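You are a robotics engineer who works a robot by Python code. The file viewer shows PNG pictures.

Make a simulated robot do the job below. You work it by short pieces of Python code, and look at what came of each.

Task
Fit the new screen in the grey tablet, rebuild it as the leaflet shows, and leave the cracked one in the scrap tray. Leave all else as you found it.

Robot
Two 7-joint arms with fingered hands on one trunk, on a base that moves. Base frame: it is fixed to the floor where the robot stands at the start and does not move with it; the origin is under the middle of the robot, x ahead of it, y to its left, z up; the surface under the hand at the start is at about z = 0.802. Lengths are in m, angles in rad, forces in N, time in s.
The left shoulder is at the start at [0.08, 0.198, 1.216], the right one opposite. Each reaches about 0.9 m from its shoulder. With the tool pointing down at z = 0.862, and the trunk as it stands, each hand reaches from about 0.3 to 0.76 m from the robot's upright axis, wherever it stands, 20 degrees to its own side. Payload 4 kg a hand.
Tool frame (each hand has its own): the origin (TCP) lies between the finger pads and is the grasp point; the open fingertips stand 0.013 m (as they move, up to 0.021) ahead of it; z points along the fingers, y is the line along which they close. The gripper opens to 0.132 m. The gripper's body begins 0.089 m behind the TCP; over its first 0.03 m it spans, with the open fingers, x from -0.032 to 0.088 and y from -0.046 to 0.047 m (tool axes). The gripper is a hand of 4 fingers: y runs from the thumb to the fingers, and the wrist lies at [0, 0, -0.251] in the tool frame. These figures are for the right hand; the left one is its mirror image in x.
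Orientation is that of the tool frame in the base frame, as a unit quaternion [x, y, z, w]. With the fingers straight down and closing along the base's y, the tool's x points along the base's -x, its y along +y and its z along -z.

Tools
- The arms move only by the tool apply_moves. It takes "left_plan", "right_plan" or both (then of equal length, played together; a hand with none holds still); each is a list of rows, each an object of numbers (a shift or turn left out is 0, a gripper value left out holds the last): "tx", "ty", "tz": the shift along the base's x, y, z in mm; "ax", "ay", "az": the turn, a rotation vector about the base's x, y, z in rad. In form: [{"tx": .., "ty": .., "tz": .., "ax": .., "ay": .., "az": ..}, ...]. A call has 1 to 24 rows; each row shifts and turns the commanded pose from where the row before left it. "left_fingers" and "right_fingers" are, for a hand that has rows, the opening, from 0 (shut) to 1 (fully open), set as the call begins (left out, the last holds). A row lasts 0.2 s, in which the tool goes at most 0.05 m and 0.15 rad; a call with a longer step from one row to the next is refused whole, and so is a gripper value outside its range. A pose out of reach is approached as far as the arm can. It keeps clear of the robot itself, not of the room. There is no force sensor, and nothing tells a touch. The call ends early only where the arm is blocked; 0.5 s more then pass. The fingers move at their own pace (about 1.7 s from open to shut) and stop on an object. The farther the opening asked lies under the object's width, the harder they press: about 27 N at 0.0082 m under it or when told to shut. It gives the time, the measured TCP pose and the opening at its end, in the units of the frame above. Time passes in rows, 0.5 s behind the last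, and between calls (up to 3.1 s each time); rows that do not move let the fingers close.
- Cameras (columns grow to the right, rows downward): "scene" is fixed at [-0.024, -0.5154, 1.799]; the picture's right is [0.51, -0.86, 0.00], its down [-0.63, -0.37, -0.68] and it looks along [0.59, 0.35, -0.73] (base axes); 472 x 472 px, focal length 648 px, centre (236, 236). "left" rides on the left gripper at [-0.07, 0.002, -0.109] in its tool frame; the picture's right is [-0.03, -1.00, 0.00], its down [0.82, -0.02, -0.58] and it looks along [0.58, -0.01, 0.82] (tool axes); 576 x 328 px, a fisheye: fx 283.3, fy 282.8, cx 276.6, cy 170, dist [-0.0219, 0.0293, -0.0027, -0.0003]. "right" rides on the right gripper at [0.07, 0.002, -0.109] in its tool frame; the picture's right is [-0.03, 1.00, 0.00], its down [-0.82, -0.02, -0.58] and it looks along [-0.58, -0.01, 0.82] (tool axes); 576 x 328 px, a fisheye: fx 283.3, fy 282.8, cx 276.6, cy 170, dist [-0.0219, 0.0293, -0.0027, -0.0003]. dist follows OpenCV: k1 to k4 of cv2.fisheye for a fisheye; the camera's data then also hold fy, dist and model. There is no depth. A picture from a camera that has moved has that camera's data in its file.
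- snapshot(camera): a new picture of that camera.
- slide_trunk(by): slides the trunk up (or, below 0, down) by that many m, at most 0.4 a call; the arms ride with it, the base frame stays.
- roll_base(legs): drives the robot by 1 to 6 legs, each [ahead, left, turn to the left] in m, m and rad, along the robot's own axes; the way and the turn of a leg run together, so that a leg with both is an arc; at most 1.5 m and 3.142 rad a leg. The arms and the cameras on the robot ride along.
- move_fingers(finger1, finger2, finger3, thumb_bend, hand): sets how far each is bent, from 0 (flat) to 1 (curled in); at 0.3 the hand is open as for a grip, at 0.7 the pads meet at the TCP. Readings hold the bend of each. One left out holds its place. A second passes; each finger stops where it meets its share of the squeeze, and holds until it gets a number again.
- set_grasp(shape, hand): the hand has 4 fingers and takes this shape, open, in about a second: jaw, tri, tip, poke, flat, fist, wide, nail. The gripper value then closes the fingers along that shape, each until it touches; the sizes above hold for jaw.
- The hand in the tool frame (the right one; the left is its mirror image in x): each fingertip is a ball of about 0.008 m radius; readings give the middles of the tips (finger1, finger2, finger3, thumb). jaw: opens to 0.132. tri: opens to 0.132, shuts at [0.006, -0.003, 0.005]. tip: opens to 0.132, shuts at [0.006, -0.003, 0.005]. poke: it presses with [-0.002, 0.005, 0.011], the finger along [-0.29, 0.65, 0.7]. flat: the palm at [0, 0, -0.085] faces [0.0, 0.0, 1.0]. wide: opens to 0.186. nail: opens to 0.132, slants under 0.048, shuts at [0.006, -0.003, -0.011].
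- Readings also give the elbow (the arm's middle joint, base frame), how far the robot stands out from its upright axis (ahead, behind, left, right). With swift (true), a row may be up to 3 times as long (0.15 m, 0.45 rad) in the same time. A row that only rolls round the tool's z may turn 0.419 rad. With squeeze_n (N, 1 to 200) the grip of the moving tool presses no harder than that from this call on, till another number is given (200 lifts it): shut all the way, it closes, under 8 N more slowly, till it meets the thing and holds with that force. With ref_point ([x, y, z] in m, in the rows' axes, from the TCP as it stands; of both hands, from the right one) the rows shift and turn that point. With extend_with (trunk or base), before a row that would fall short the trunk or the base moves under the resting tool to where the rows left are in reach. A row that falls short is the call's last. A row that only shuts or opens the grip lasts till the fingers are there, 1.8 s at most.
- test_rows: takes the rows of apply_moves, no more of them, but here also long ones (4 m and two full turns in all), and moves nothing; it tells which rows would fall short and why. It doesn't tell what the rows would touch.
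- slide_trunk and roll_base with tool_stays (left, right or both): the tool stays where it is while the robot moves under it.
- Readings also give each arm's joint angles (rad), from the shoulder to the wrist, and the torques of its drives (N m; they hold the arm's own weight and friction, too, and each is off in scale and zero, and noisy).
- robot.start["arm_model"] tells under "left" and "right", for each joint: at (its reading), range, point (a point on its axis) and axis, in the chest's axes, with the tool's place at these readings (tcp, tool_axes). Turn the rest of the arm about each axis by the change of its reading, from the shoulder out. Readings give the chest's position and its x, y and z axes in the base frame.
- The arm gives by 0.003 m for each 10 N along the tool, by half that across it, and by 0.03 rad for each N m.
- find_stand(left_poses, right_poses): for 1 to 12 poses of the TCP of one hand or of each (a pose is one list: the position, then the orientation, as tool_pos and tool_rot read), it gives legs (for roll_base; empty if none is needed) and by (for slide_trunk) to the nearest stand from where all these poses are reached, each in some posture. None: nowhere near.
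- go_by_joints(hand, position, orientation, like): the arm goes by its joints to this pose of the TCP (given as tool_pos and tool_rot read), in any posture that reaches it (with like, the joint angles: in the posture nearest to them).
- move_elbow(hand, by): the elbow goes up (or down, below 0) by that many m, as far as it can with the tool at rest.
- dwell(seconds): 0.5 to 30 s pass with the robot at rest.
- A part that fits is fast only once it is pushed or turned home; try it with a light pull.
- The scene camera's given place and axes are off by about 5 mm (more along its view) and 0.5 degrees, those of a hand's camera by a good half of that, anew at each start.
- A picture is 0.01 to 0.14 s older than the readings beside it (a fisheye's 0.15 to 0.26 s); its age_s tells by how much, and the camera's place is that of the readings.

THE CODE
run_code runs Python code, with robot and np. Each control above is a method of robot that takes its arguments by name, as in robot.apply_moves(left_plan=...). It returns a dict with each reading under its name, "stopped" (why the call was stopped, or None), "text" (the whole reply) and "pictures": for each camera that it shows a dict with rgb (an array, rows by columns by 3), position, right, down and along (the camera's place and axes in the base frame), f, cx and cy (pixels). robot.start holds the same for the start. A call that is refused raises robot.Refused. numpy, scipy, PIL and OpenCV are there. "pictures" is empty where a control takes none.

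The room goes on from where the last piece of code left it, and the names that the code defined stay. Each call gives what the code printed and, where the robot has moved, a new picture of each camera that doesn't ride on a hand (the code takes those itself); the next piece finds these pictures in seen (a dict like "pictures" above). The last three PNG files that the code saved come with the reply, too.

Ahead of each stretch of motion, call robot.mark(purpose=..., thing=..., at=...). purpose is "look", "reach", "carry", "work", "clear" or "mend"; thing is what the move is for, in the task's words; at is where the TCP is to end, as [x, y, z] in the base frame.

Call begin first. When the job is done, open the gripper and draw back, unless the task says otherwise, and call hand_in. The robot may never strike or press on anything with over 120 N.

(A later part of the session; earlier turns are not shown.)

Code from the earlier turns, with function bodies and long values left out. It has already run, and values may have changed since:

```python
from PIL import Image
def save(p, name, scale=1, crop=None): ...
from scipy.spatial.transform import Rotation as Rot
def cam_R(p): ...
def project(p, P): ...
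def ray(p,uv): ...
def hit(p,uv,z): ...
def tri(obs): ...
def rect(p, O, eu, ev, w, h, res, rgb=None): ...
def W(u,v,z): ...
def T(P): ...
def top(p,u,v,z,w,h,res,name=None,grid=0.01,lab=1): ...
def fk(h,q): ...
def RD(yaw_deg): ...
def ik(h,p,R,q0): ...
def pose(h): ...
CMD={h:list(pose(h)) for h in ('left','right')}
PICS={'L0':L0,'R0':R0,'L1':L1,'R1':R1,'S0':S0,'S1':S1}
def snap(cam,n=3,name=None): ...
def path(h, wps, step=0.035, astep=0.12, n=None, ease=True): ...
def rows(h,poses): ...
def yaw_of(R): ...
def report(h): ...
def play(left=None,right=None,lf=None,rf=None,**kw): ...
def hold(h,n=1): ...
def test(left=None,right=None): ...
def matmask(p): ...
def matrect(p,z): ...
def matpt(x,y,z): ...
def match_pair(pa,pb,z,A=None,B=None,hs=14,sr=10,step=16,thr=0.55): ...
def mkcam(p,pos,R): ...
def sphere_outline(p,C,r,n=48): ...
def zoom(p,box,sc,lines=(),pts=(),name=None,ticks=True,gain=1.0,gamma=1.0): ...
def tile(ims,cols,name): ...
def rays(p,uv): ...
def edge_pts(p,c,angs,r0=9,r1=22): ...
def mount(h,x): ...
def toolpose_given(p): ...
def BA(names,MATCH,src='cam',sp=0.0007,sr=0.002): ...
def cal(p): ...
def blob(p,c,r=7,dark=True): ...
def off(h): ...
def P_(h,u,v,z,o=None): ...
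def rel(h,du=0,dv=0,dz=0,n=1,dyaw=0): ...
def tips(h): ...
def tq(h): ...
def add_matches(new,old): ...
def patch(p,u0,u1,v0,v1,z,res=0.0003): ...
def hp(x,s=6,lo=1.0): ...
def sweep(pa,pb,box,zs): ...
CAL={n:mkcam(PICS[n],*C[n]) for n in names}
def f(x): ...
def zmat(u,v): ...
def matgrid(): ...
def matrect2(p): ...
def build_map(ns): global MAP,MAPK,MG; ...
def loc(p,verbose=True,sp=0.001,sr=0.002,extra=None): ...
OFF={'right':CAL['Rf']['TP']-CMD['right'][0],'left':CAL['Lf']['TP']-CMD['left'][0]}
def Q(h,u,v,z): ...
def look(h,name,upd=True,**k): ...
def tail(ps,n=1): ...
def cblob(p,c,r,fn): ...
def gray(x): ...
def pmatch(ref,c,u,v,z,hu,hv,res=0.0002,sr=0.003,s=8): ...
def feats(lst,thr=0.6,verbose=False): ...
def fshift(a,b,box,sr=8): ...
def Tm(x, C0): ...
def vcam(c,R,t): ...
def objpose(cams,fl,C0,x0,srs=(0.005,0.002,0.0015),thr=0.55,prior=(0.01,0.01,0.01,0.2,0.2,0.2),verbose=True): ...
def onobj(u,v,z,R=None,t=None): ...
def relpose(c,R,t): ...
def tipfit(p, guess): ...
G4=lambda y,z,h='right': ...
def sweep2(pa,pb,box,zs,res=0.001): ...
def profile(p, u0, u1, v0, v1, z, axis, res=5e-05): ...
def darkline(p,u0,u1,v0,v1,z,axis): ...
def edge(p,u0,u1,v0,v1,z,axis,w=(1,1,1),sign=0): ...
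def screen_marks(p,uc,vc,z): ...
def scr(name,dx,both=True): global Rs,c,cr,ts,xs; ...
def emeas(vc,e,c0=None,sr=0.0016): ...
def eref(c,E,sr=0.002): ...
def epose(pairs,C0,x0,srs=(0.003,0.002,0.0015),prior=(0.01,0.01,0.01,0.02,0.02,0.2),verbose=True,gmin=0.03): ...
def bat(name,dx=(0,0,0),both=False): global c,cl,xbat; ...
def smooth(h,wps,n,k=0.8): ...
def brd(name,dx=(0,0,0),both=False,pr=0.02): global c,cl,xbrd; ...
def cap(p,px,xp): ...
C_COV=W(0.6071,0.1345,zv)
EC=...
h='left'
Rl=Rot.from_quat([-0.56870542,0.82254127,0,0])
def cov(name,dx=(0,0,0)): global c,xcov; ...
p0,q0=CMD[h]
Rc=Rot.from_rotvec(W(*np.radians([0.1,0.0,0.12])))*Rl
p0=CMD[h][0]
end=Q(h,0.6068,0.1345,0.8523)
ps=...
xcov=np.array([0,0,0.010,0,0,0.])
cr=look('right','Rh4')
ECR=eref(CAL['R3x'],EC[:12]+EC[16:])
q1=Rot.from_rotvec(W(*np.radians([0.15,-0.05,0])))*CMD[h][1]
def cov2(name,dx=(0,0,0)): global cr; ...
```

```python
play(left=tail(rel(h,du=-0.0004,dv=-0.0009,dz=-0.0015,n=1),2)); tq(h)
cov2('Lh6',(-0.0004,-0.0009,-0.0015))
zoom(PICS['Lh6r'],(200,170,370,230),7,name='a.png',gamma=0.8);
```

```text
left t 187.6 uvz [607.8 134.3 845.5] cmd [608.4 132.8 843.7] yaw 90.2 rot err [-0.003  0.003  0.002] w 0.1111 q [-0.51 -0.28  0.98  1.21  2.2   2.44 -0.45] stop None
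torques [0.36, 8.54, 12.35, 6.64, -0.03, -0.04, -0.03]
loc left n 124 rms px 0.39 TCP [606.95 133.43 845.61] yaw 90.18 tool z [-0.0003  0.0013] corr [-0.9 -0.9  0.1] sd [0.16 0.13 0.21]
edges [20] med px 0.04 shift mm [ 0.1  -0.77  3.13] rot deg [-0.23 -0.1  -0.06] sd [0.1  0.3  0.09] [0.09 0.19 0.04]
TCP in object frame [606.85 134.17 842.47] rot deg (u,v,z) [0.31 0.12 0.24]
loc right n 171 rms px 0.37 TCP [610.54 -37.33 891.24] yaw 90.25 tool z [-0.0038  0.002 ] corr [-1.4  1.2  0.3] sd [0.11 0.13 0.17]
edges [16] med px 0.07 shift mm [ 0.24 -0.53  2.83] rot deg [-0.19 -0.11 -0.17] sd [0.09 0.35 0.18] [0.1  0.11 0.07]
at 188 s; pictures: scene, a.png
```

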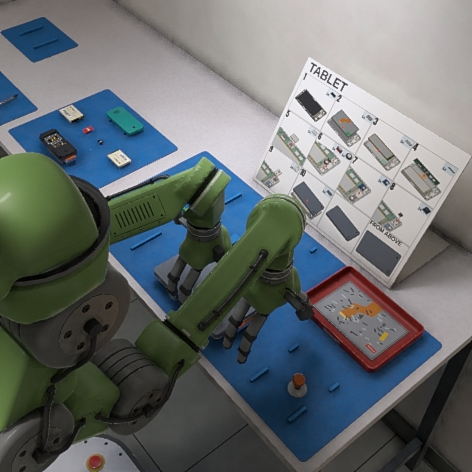

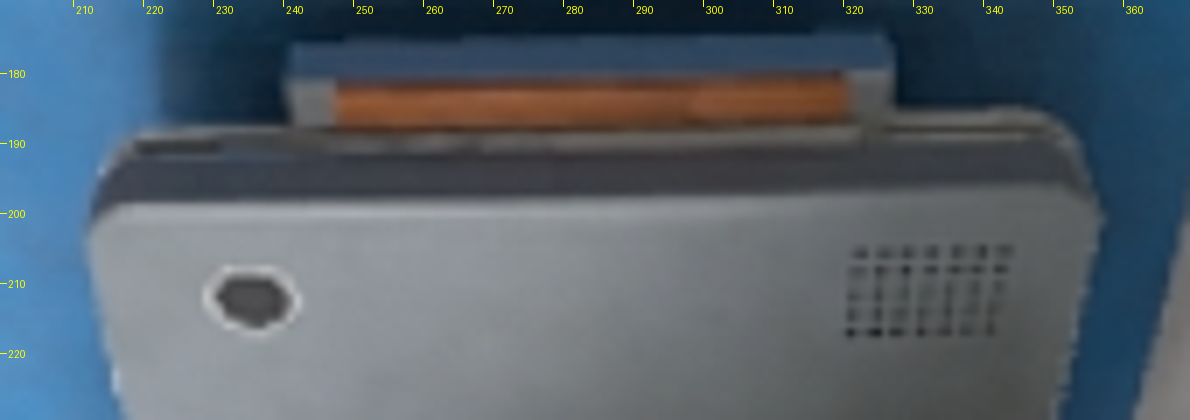

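```python
p0,q0=CMD[h]; q1=Rot.from_rotvec(W(*np.radians([0.1,0,0.05])))*q0
play(left=tail([(p0+W(0,0.0006,-0.0008),q1),(p0+W(0,0.0006,-0.0024),q1),(p0+W(0,0.0006,-0.004),q1)],2)); tq(h)
cov2('Lh7',(0,0.0004,-0.003))
zoom(PICS['Lh7r'],(200,170,370,230),7,name='a.png',gamma=0.8);
```

```text
left t 188.7 uvz [607.5 134.  841.9] cmd [608.4 133.4 839.7] yaw 90.2 rot err [ 0.    -0.004 -0.   ] w 0.1112 q [-0.51 -0.28  0.97  1.21  2.2   2.43 -0.44] stop None
torques [0.32, 9.23, 12.2, 5.58, -0.19, -0.11, -0.11]
loc left n 159 rms px 0.33 TCP [606.78 134.15 842.6 ] yaw 90.20 tool z [0.0041 0.0078] corr [-0.7  0.2  0.7] sd [0.14 0.11 0.17]
edges [20] med px 0.05 shift mm [ 0.1  -0.12  0.15] rot deg [ 0.03 -0.05 -0.04] sd [0.1  0.3  0.09] [0.09 0.19 0.04]
TCP in object frame [606.68 134.28 842.45] rot deg (u,v,z) [ 0.41 -0.18  0.24]
loc right n 172 rms px 0.42 TCP [610.46 -37.47 891.35] yaw 90.24 tool z [-0.0037  0.0028] corr [-1.4  1.   0.4] sd [0.11 0.13 0.17]
edges [16] med px 0.10 shift mm [ 0.38 -0.16 -0.1 ] rot deg [ 0.08 -0.06 -0.07] sd [0.1  0.37 0.19] [0.1  0.11 0.08]
at 189 s; pictures: scene, a.png
```

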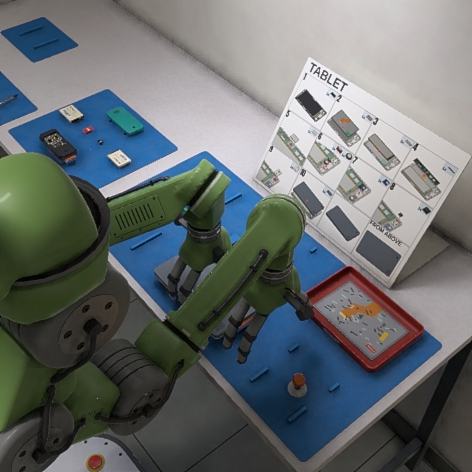

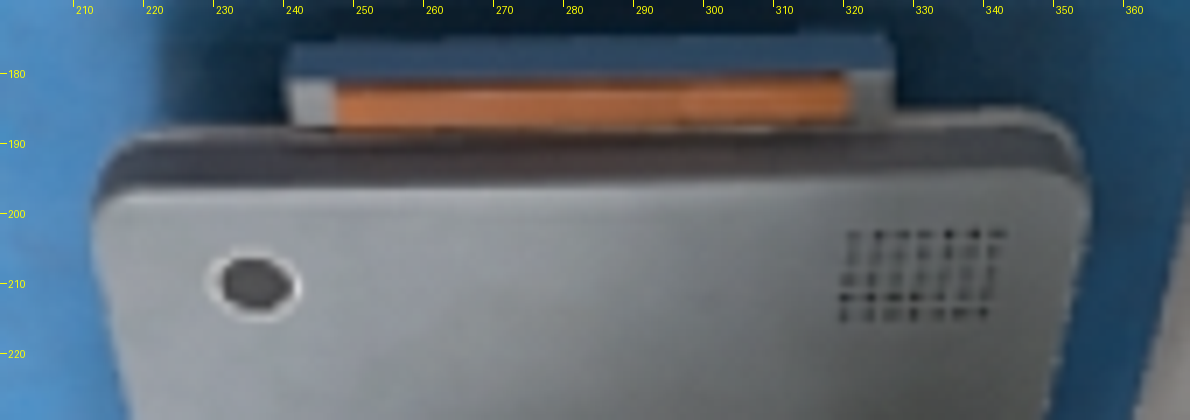

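```python
robot.mark(purpose='work',thing='cover',at=W(0.607,0.1345,0.852).tolist())
p0,q0=CMD[h]
play(left=[(p0,q0),(p0+W(0,0,0.002),q0),(p0+W(0,0,0.011),q0),(p0+W(0,0,0.018),Rl)],lf=0.92); tq(h)
p0,q0=CMD[h]
ps=[(p0+W(0,0,dz),q0) for dz in (0,-0.001,-0.005,-0.009,-0.0125,-0.016,-0.0185)]
play(left=tail(ps,2),lf=0.55); tq(h); tips(h)
cov2('Lh8')
save(PICS['Lh8'],'a.png',2)
```

```text
left t 190.7 uvz [604.9 135.3 858. ] cmd [608.4 133.4 857.7] yaw 90.2 rot err [0.    0.    0.003] w 0.1225 q [-0.5  -0.3   1.03  1.2   2.16  2.5  -0.49] stop None
torques [0.0, 9.72, 11.97, 5.77, -0.17, -0.01, -0.1]
left t 193.8 uvz [608.8 133.7 850.5] cmd [608.4 133.4 839.2] yaw 90.1 rot err [-0.006  0.002  0.001] w 0.0731 q [-0.5  -0.28  0.99  1.2   2.19  2.46 -0.47] stop None
torques [-0.8, 2.27, 3.46, -0.2, 0.39, -0.05, -0.02]
tips tool [[-18.6, 45.1, 5.3], [18.4, 45.1, 4.7], [17.9, -44.7, 5.0], [-18.9, -45.3, 4.7]]
tips uvz [[563.7, 152.2, 845.2], [563.7, 115.2, 846.0], [653.5, 115.8, 845.5], [654.1, 152.6, 845.6]]
loc left n 160 rms px 0.30 TCP [607.52 134.3  851.07] yaw 90.07 tool z [ 0.0006 -0.0056] corr [-1.3  0.6  0.6] sd [0.13 0.11 0.18]
edges [20] med px 0.05 shift mm [-0.13  0.12  0.33] rot deg [ 0.02 -0.07 -0.05] sd [0.1  0.33 0.1 ] [0.1  0.2  0.04]
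TCP in object frame [607.67 134.19 850.74] rot deg (u,v,z) [-0.34  0.04  0.12]
loc right n 184 rms px 0.34 TCP [609.41 -36.75 891.85] yaw 90.26 tool z [-0.0035  0.0015] corr [-2.2  0.3 -0.2] sd [0.11 0.12 0.17]
edges [10] med px 0.16 shift mm [-0.12 -0.75  0.08] rot deg [ 0.07 -0.08  0.09] sd [0.43 0.41 0.22] [0.11 0.11 0.37]
at 194 s; pictures: scene, a.png
```

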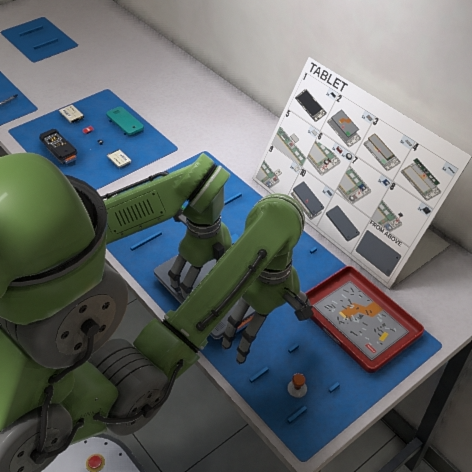

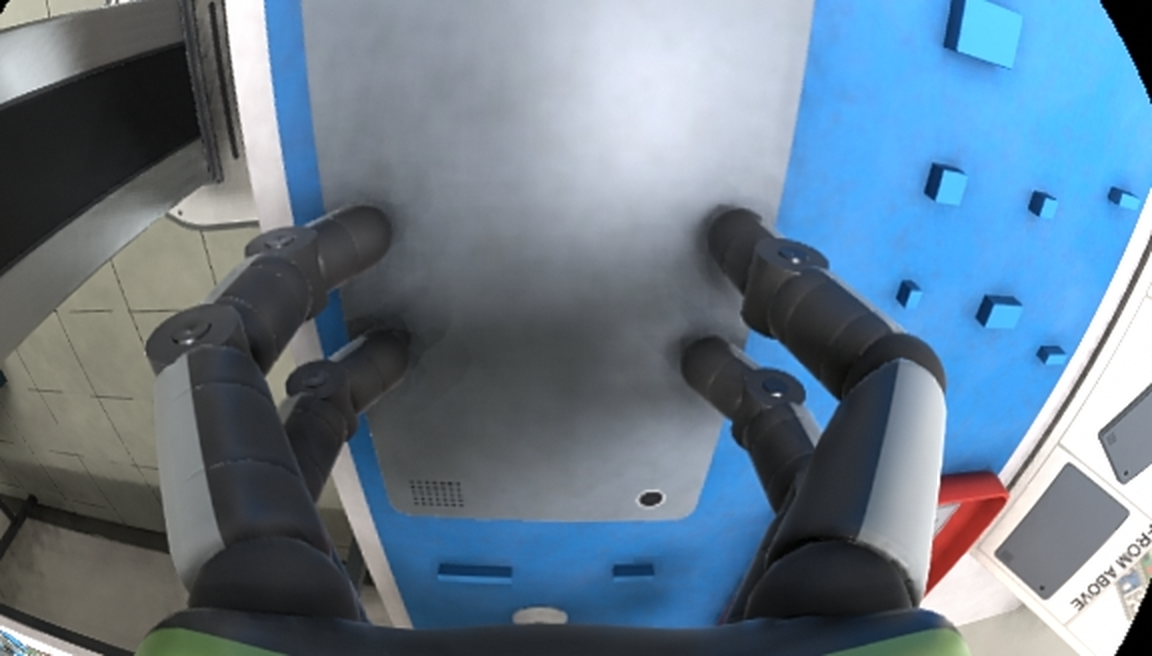

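```python
robot.mark(purpose='clear',thing='cover',at=W(0.604,0.144,0.898).tolist())
p0,q0=CMD[h]
play(left=[(p0+W(0,0,0.008),q0),(p0+W(0,0,0.02),q0)])
p0,q0=CMD[h]
play(left=tail(smooth(h,[(W(0.6054,0.143,0.8965),Rl)],3),2),lf=1.0); tq(h)
c=look('left','Lh9'); cr=look('right','Rh9')
CAL['L3x']=loc(PICS['L3'])
E3=eref(CAL['L3x'],EC); epose([(c,E3)],C_COV,np.zeros(6))
epose([(c,E3),(cr,ECR)],C_COV,np.zeros(6))
ims=[top(x,0.607,0.125,0.8368,0.23,0.14,0.00035) for x in (c,CAL['L3x'],cr,CAL['R3x'])]; tile(ims,2,'a.png')
ps=snap('scene',name='Send'); 
s0=dict(robot.start['pictures']['scene'])
tile([Image.fromarray(np.asarray(s0['rgb'])).resize((708,708),Image.LANCZOS),Image.fromarray(ps['rgb']).resize((708,708),Image.LANCZOS)],2,'b.png')
zoom(PICS['Rh9'],(200,170,370,328),7,name='c.png',gamma=0.8);
```

```text
left t 194.7 uvz [606.8 134.  862. ] cmd [608.4 133.4 859.2] yaw 90.1 rot err [0.    0.    0.001] w 0.0731 q [-0.5  -0.3   1.04  1.2   2.15  2.51 -0.5 ] stop None
left t 195.8 uvz [605.2 145.1 896.7] cmd [605.4 143.  896.5] yaw 90.2 rot err [0.    0.    0.003] w 0.1314 q [-0.48 -0.37  1.21  1.16  2.04  2.64 -0.63] stop None
torques [-0.09, 8.84, 12.89, 5.17, -0.17, 0.04, -0.05]
loc left n 230 rms px 0.33 TCP [603.59 146.04 896.76] yaw 90.08 tool z [ 0.0006 -0.0004] corr [-1.6  1.   0.1] sd [0.13 0.13 0.18]
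loc right n 198 rms px 0.31 TCP [610.6  -37.35 891.48] yaw 90.26 tool z [-0.0049  0.0027] corr [-1.1  0.3  0.9] sd [0.11 0.11 0.16]
loc left n 237 rms px 0.25 TCP [604.2  143.81 897.6 ] yaw 90.48 tool z [-0.0051  0.0006] corr [ 0.2 -0.2 -0.4] sd [0.13 0.13 0.18]
edges [20] med px 0.04 shift mm [-0.06 -0.26  0.1 ] rot deg [-0.14 -0.01 -0.01] sd [0.1  0.37 0.16] [0.15 0.27 0.05]
edges [20, 16] med px 0.09 shift mm [-0.06 -0.47  0.04] rot deg [-0.04 -0.09  0.01] sd [0.09 0.15 0.12] [0.09 0.23 0.04]
at 196 s; pictures: scene, a.png, b.png, c.png
```

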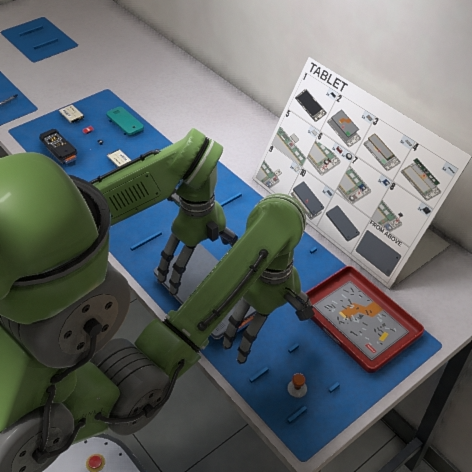

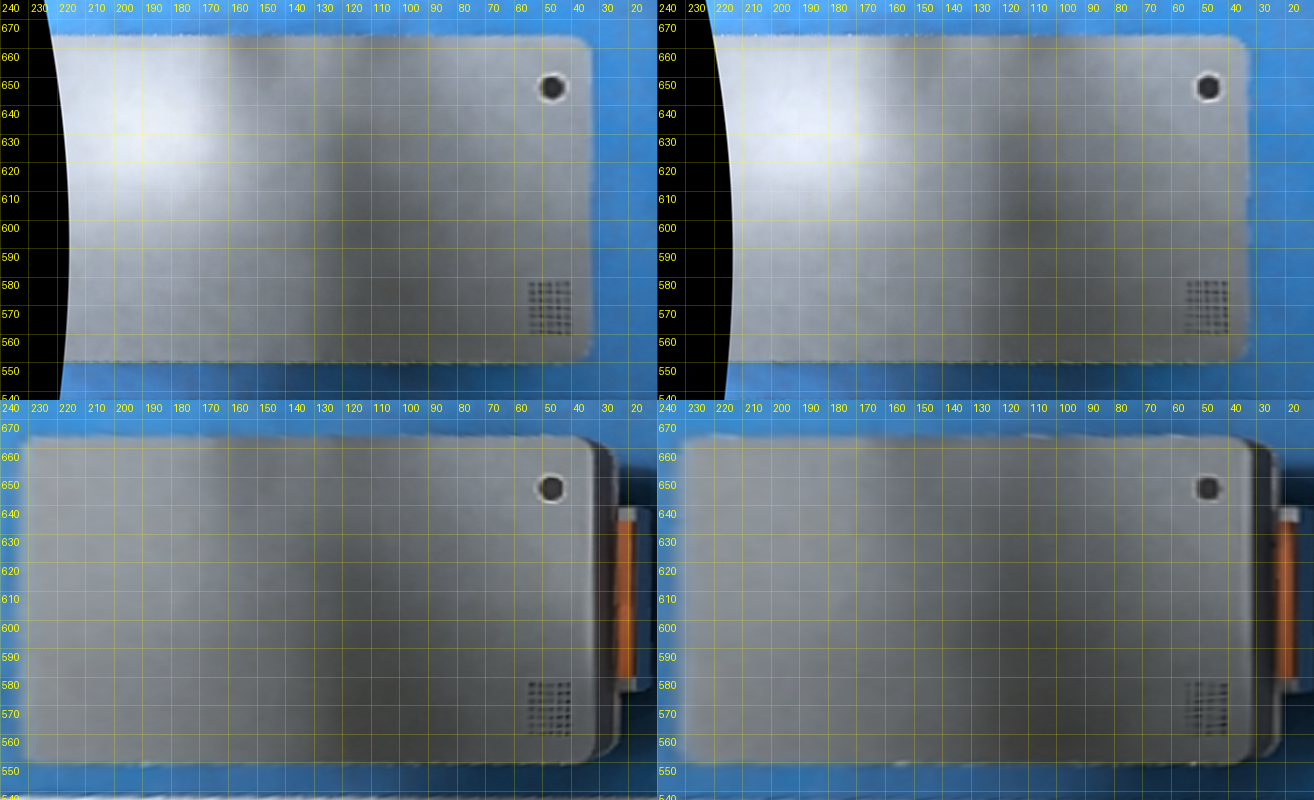

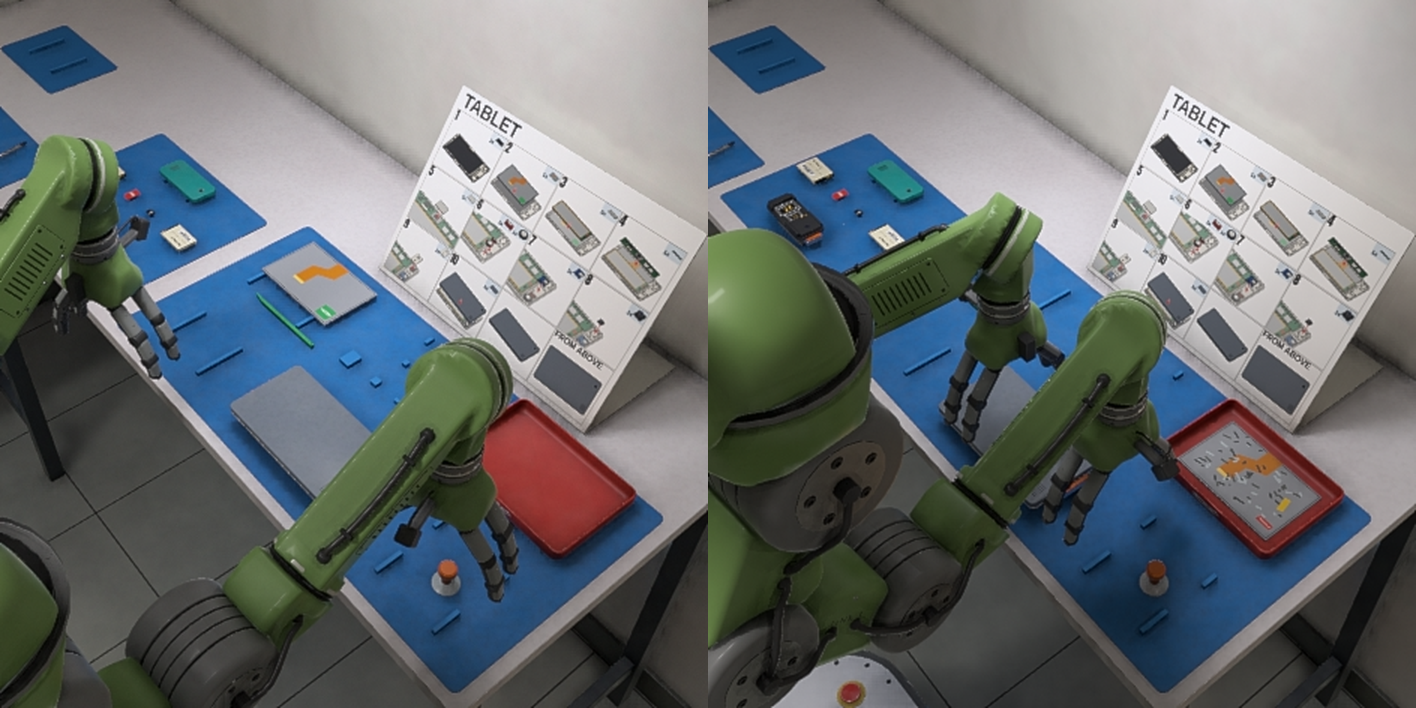

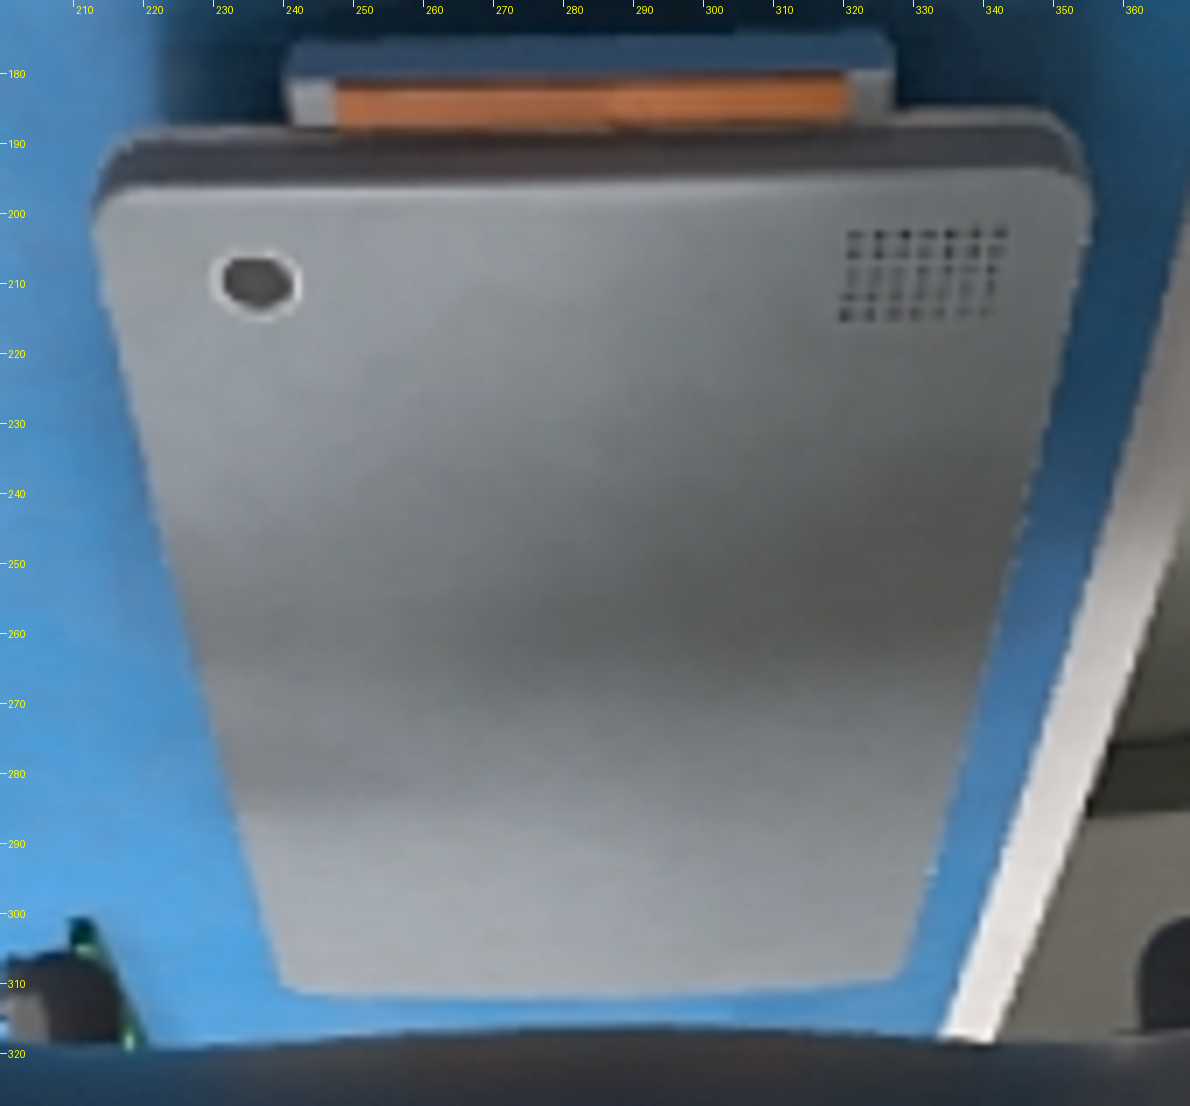

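```python
robot.mark(purpose='clear',thing='tablet',at=W(0.575,0.30,0.965).tolist())
pl=smooth('left',[(W(0.575,0.30,0.965),None)],7); pr=smooth('right',[(W(0.585,-0.085,0.965),None)],7)
play(left=tail(pl,2),right=pr,lf=1.0,rf=1.0)
a=snap('left',name='Lend'); b=snap('right',name='Rend'); s=snap('scene',name='Send2')
save(a,'a.png',2); save(b,'b.png',2); save(s,'c.png',2)
```

```text
left t 197.7 uvz [578.4 286.5 958.3] cmd [575. 300. 965.] yaw 90.0 rot err [ 0.004 -0.008 -0.   ] w 0.1314 q [-0.11 -0.78  1.6   1.25  1.85  2.85 -1.2 ] stop None
right t 197.7 uvz [589.5 -81.5 958.4] cmd [585. -85. 965.] yaw 90.3 rot err [0.006 0.001 0.004] w 0.1313 q [ 0.03 -0.77  1.61  1.22  1.86  2.86 -1.3 ] stop None
at 198 s; pictures: scene, a.png, b.png, c.png
```

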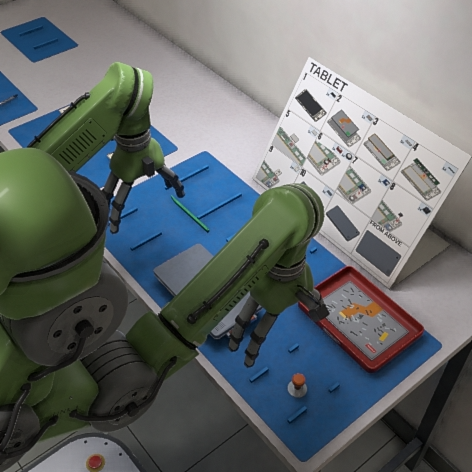

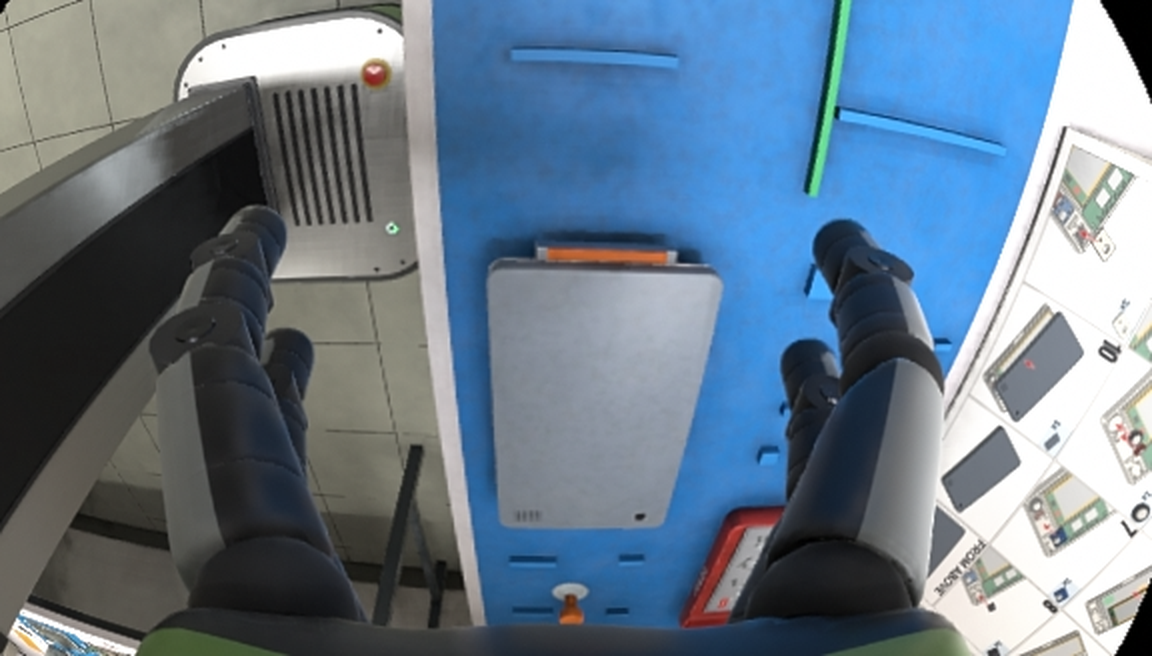

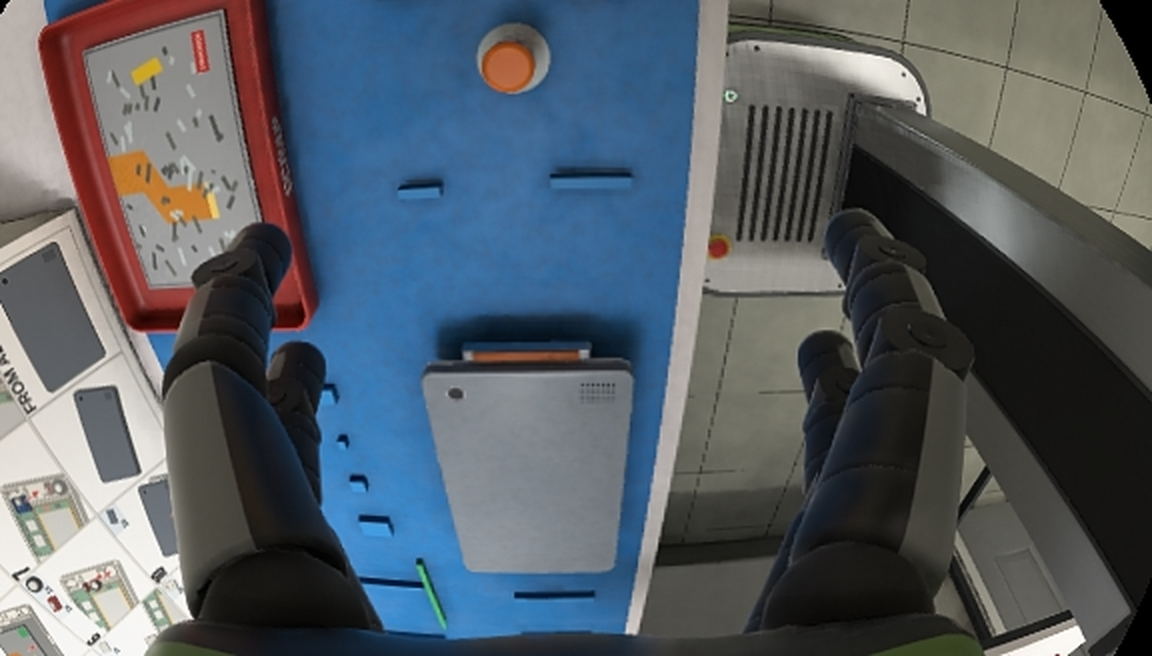

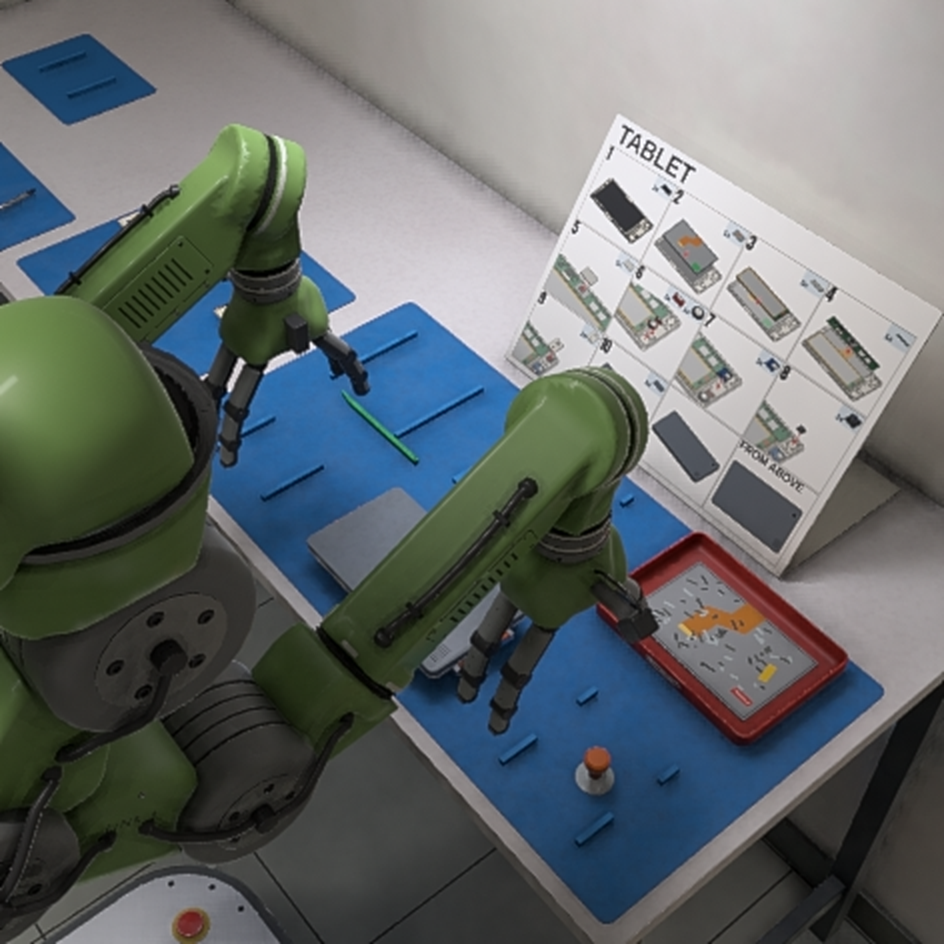

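Request:
hand_in()

```text
Handed in.
```

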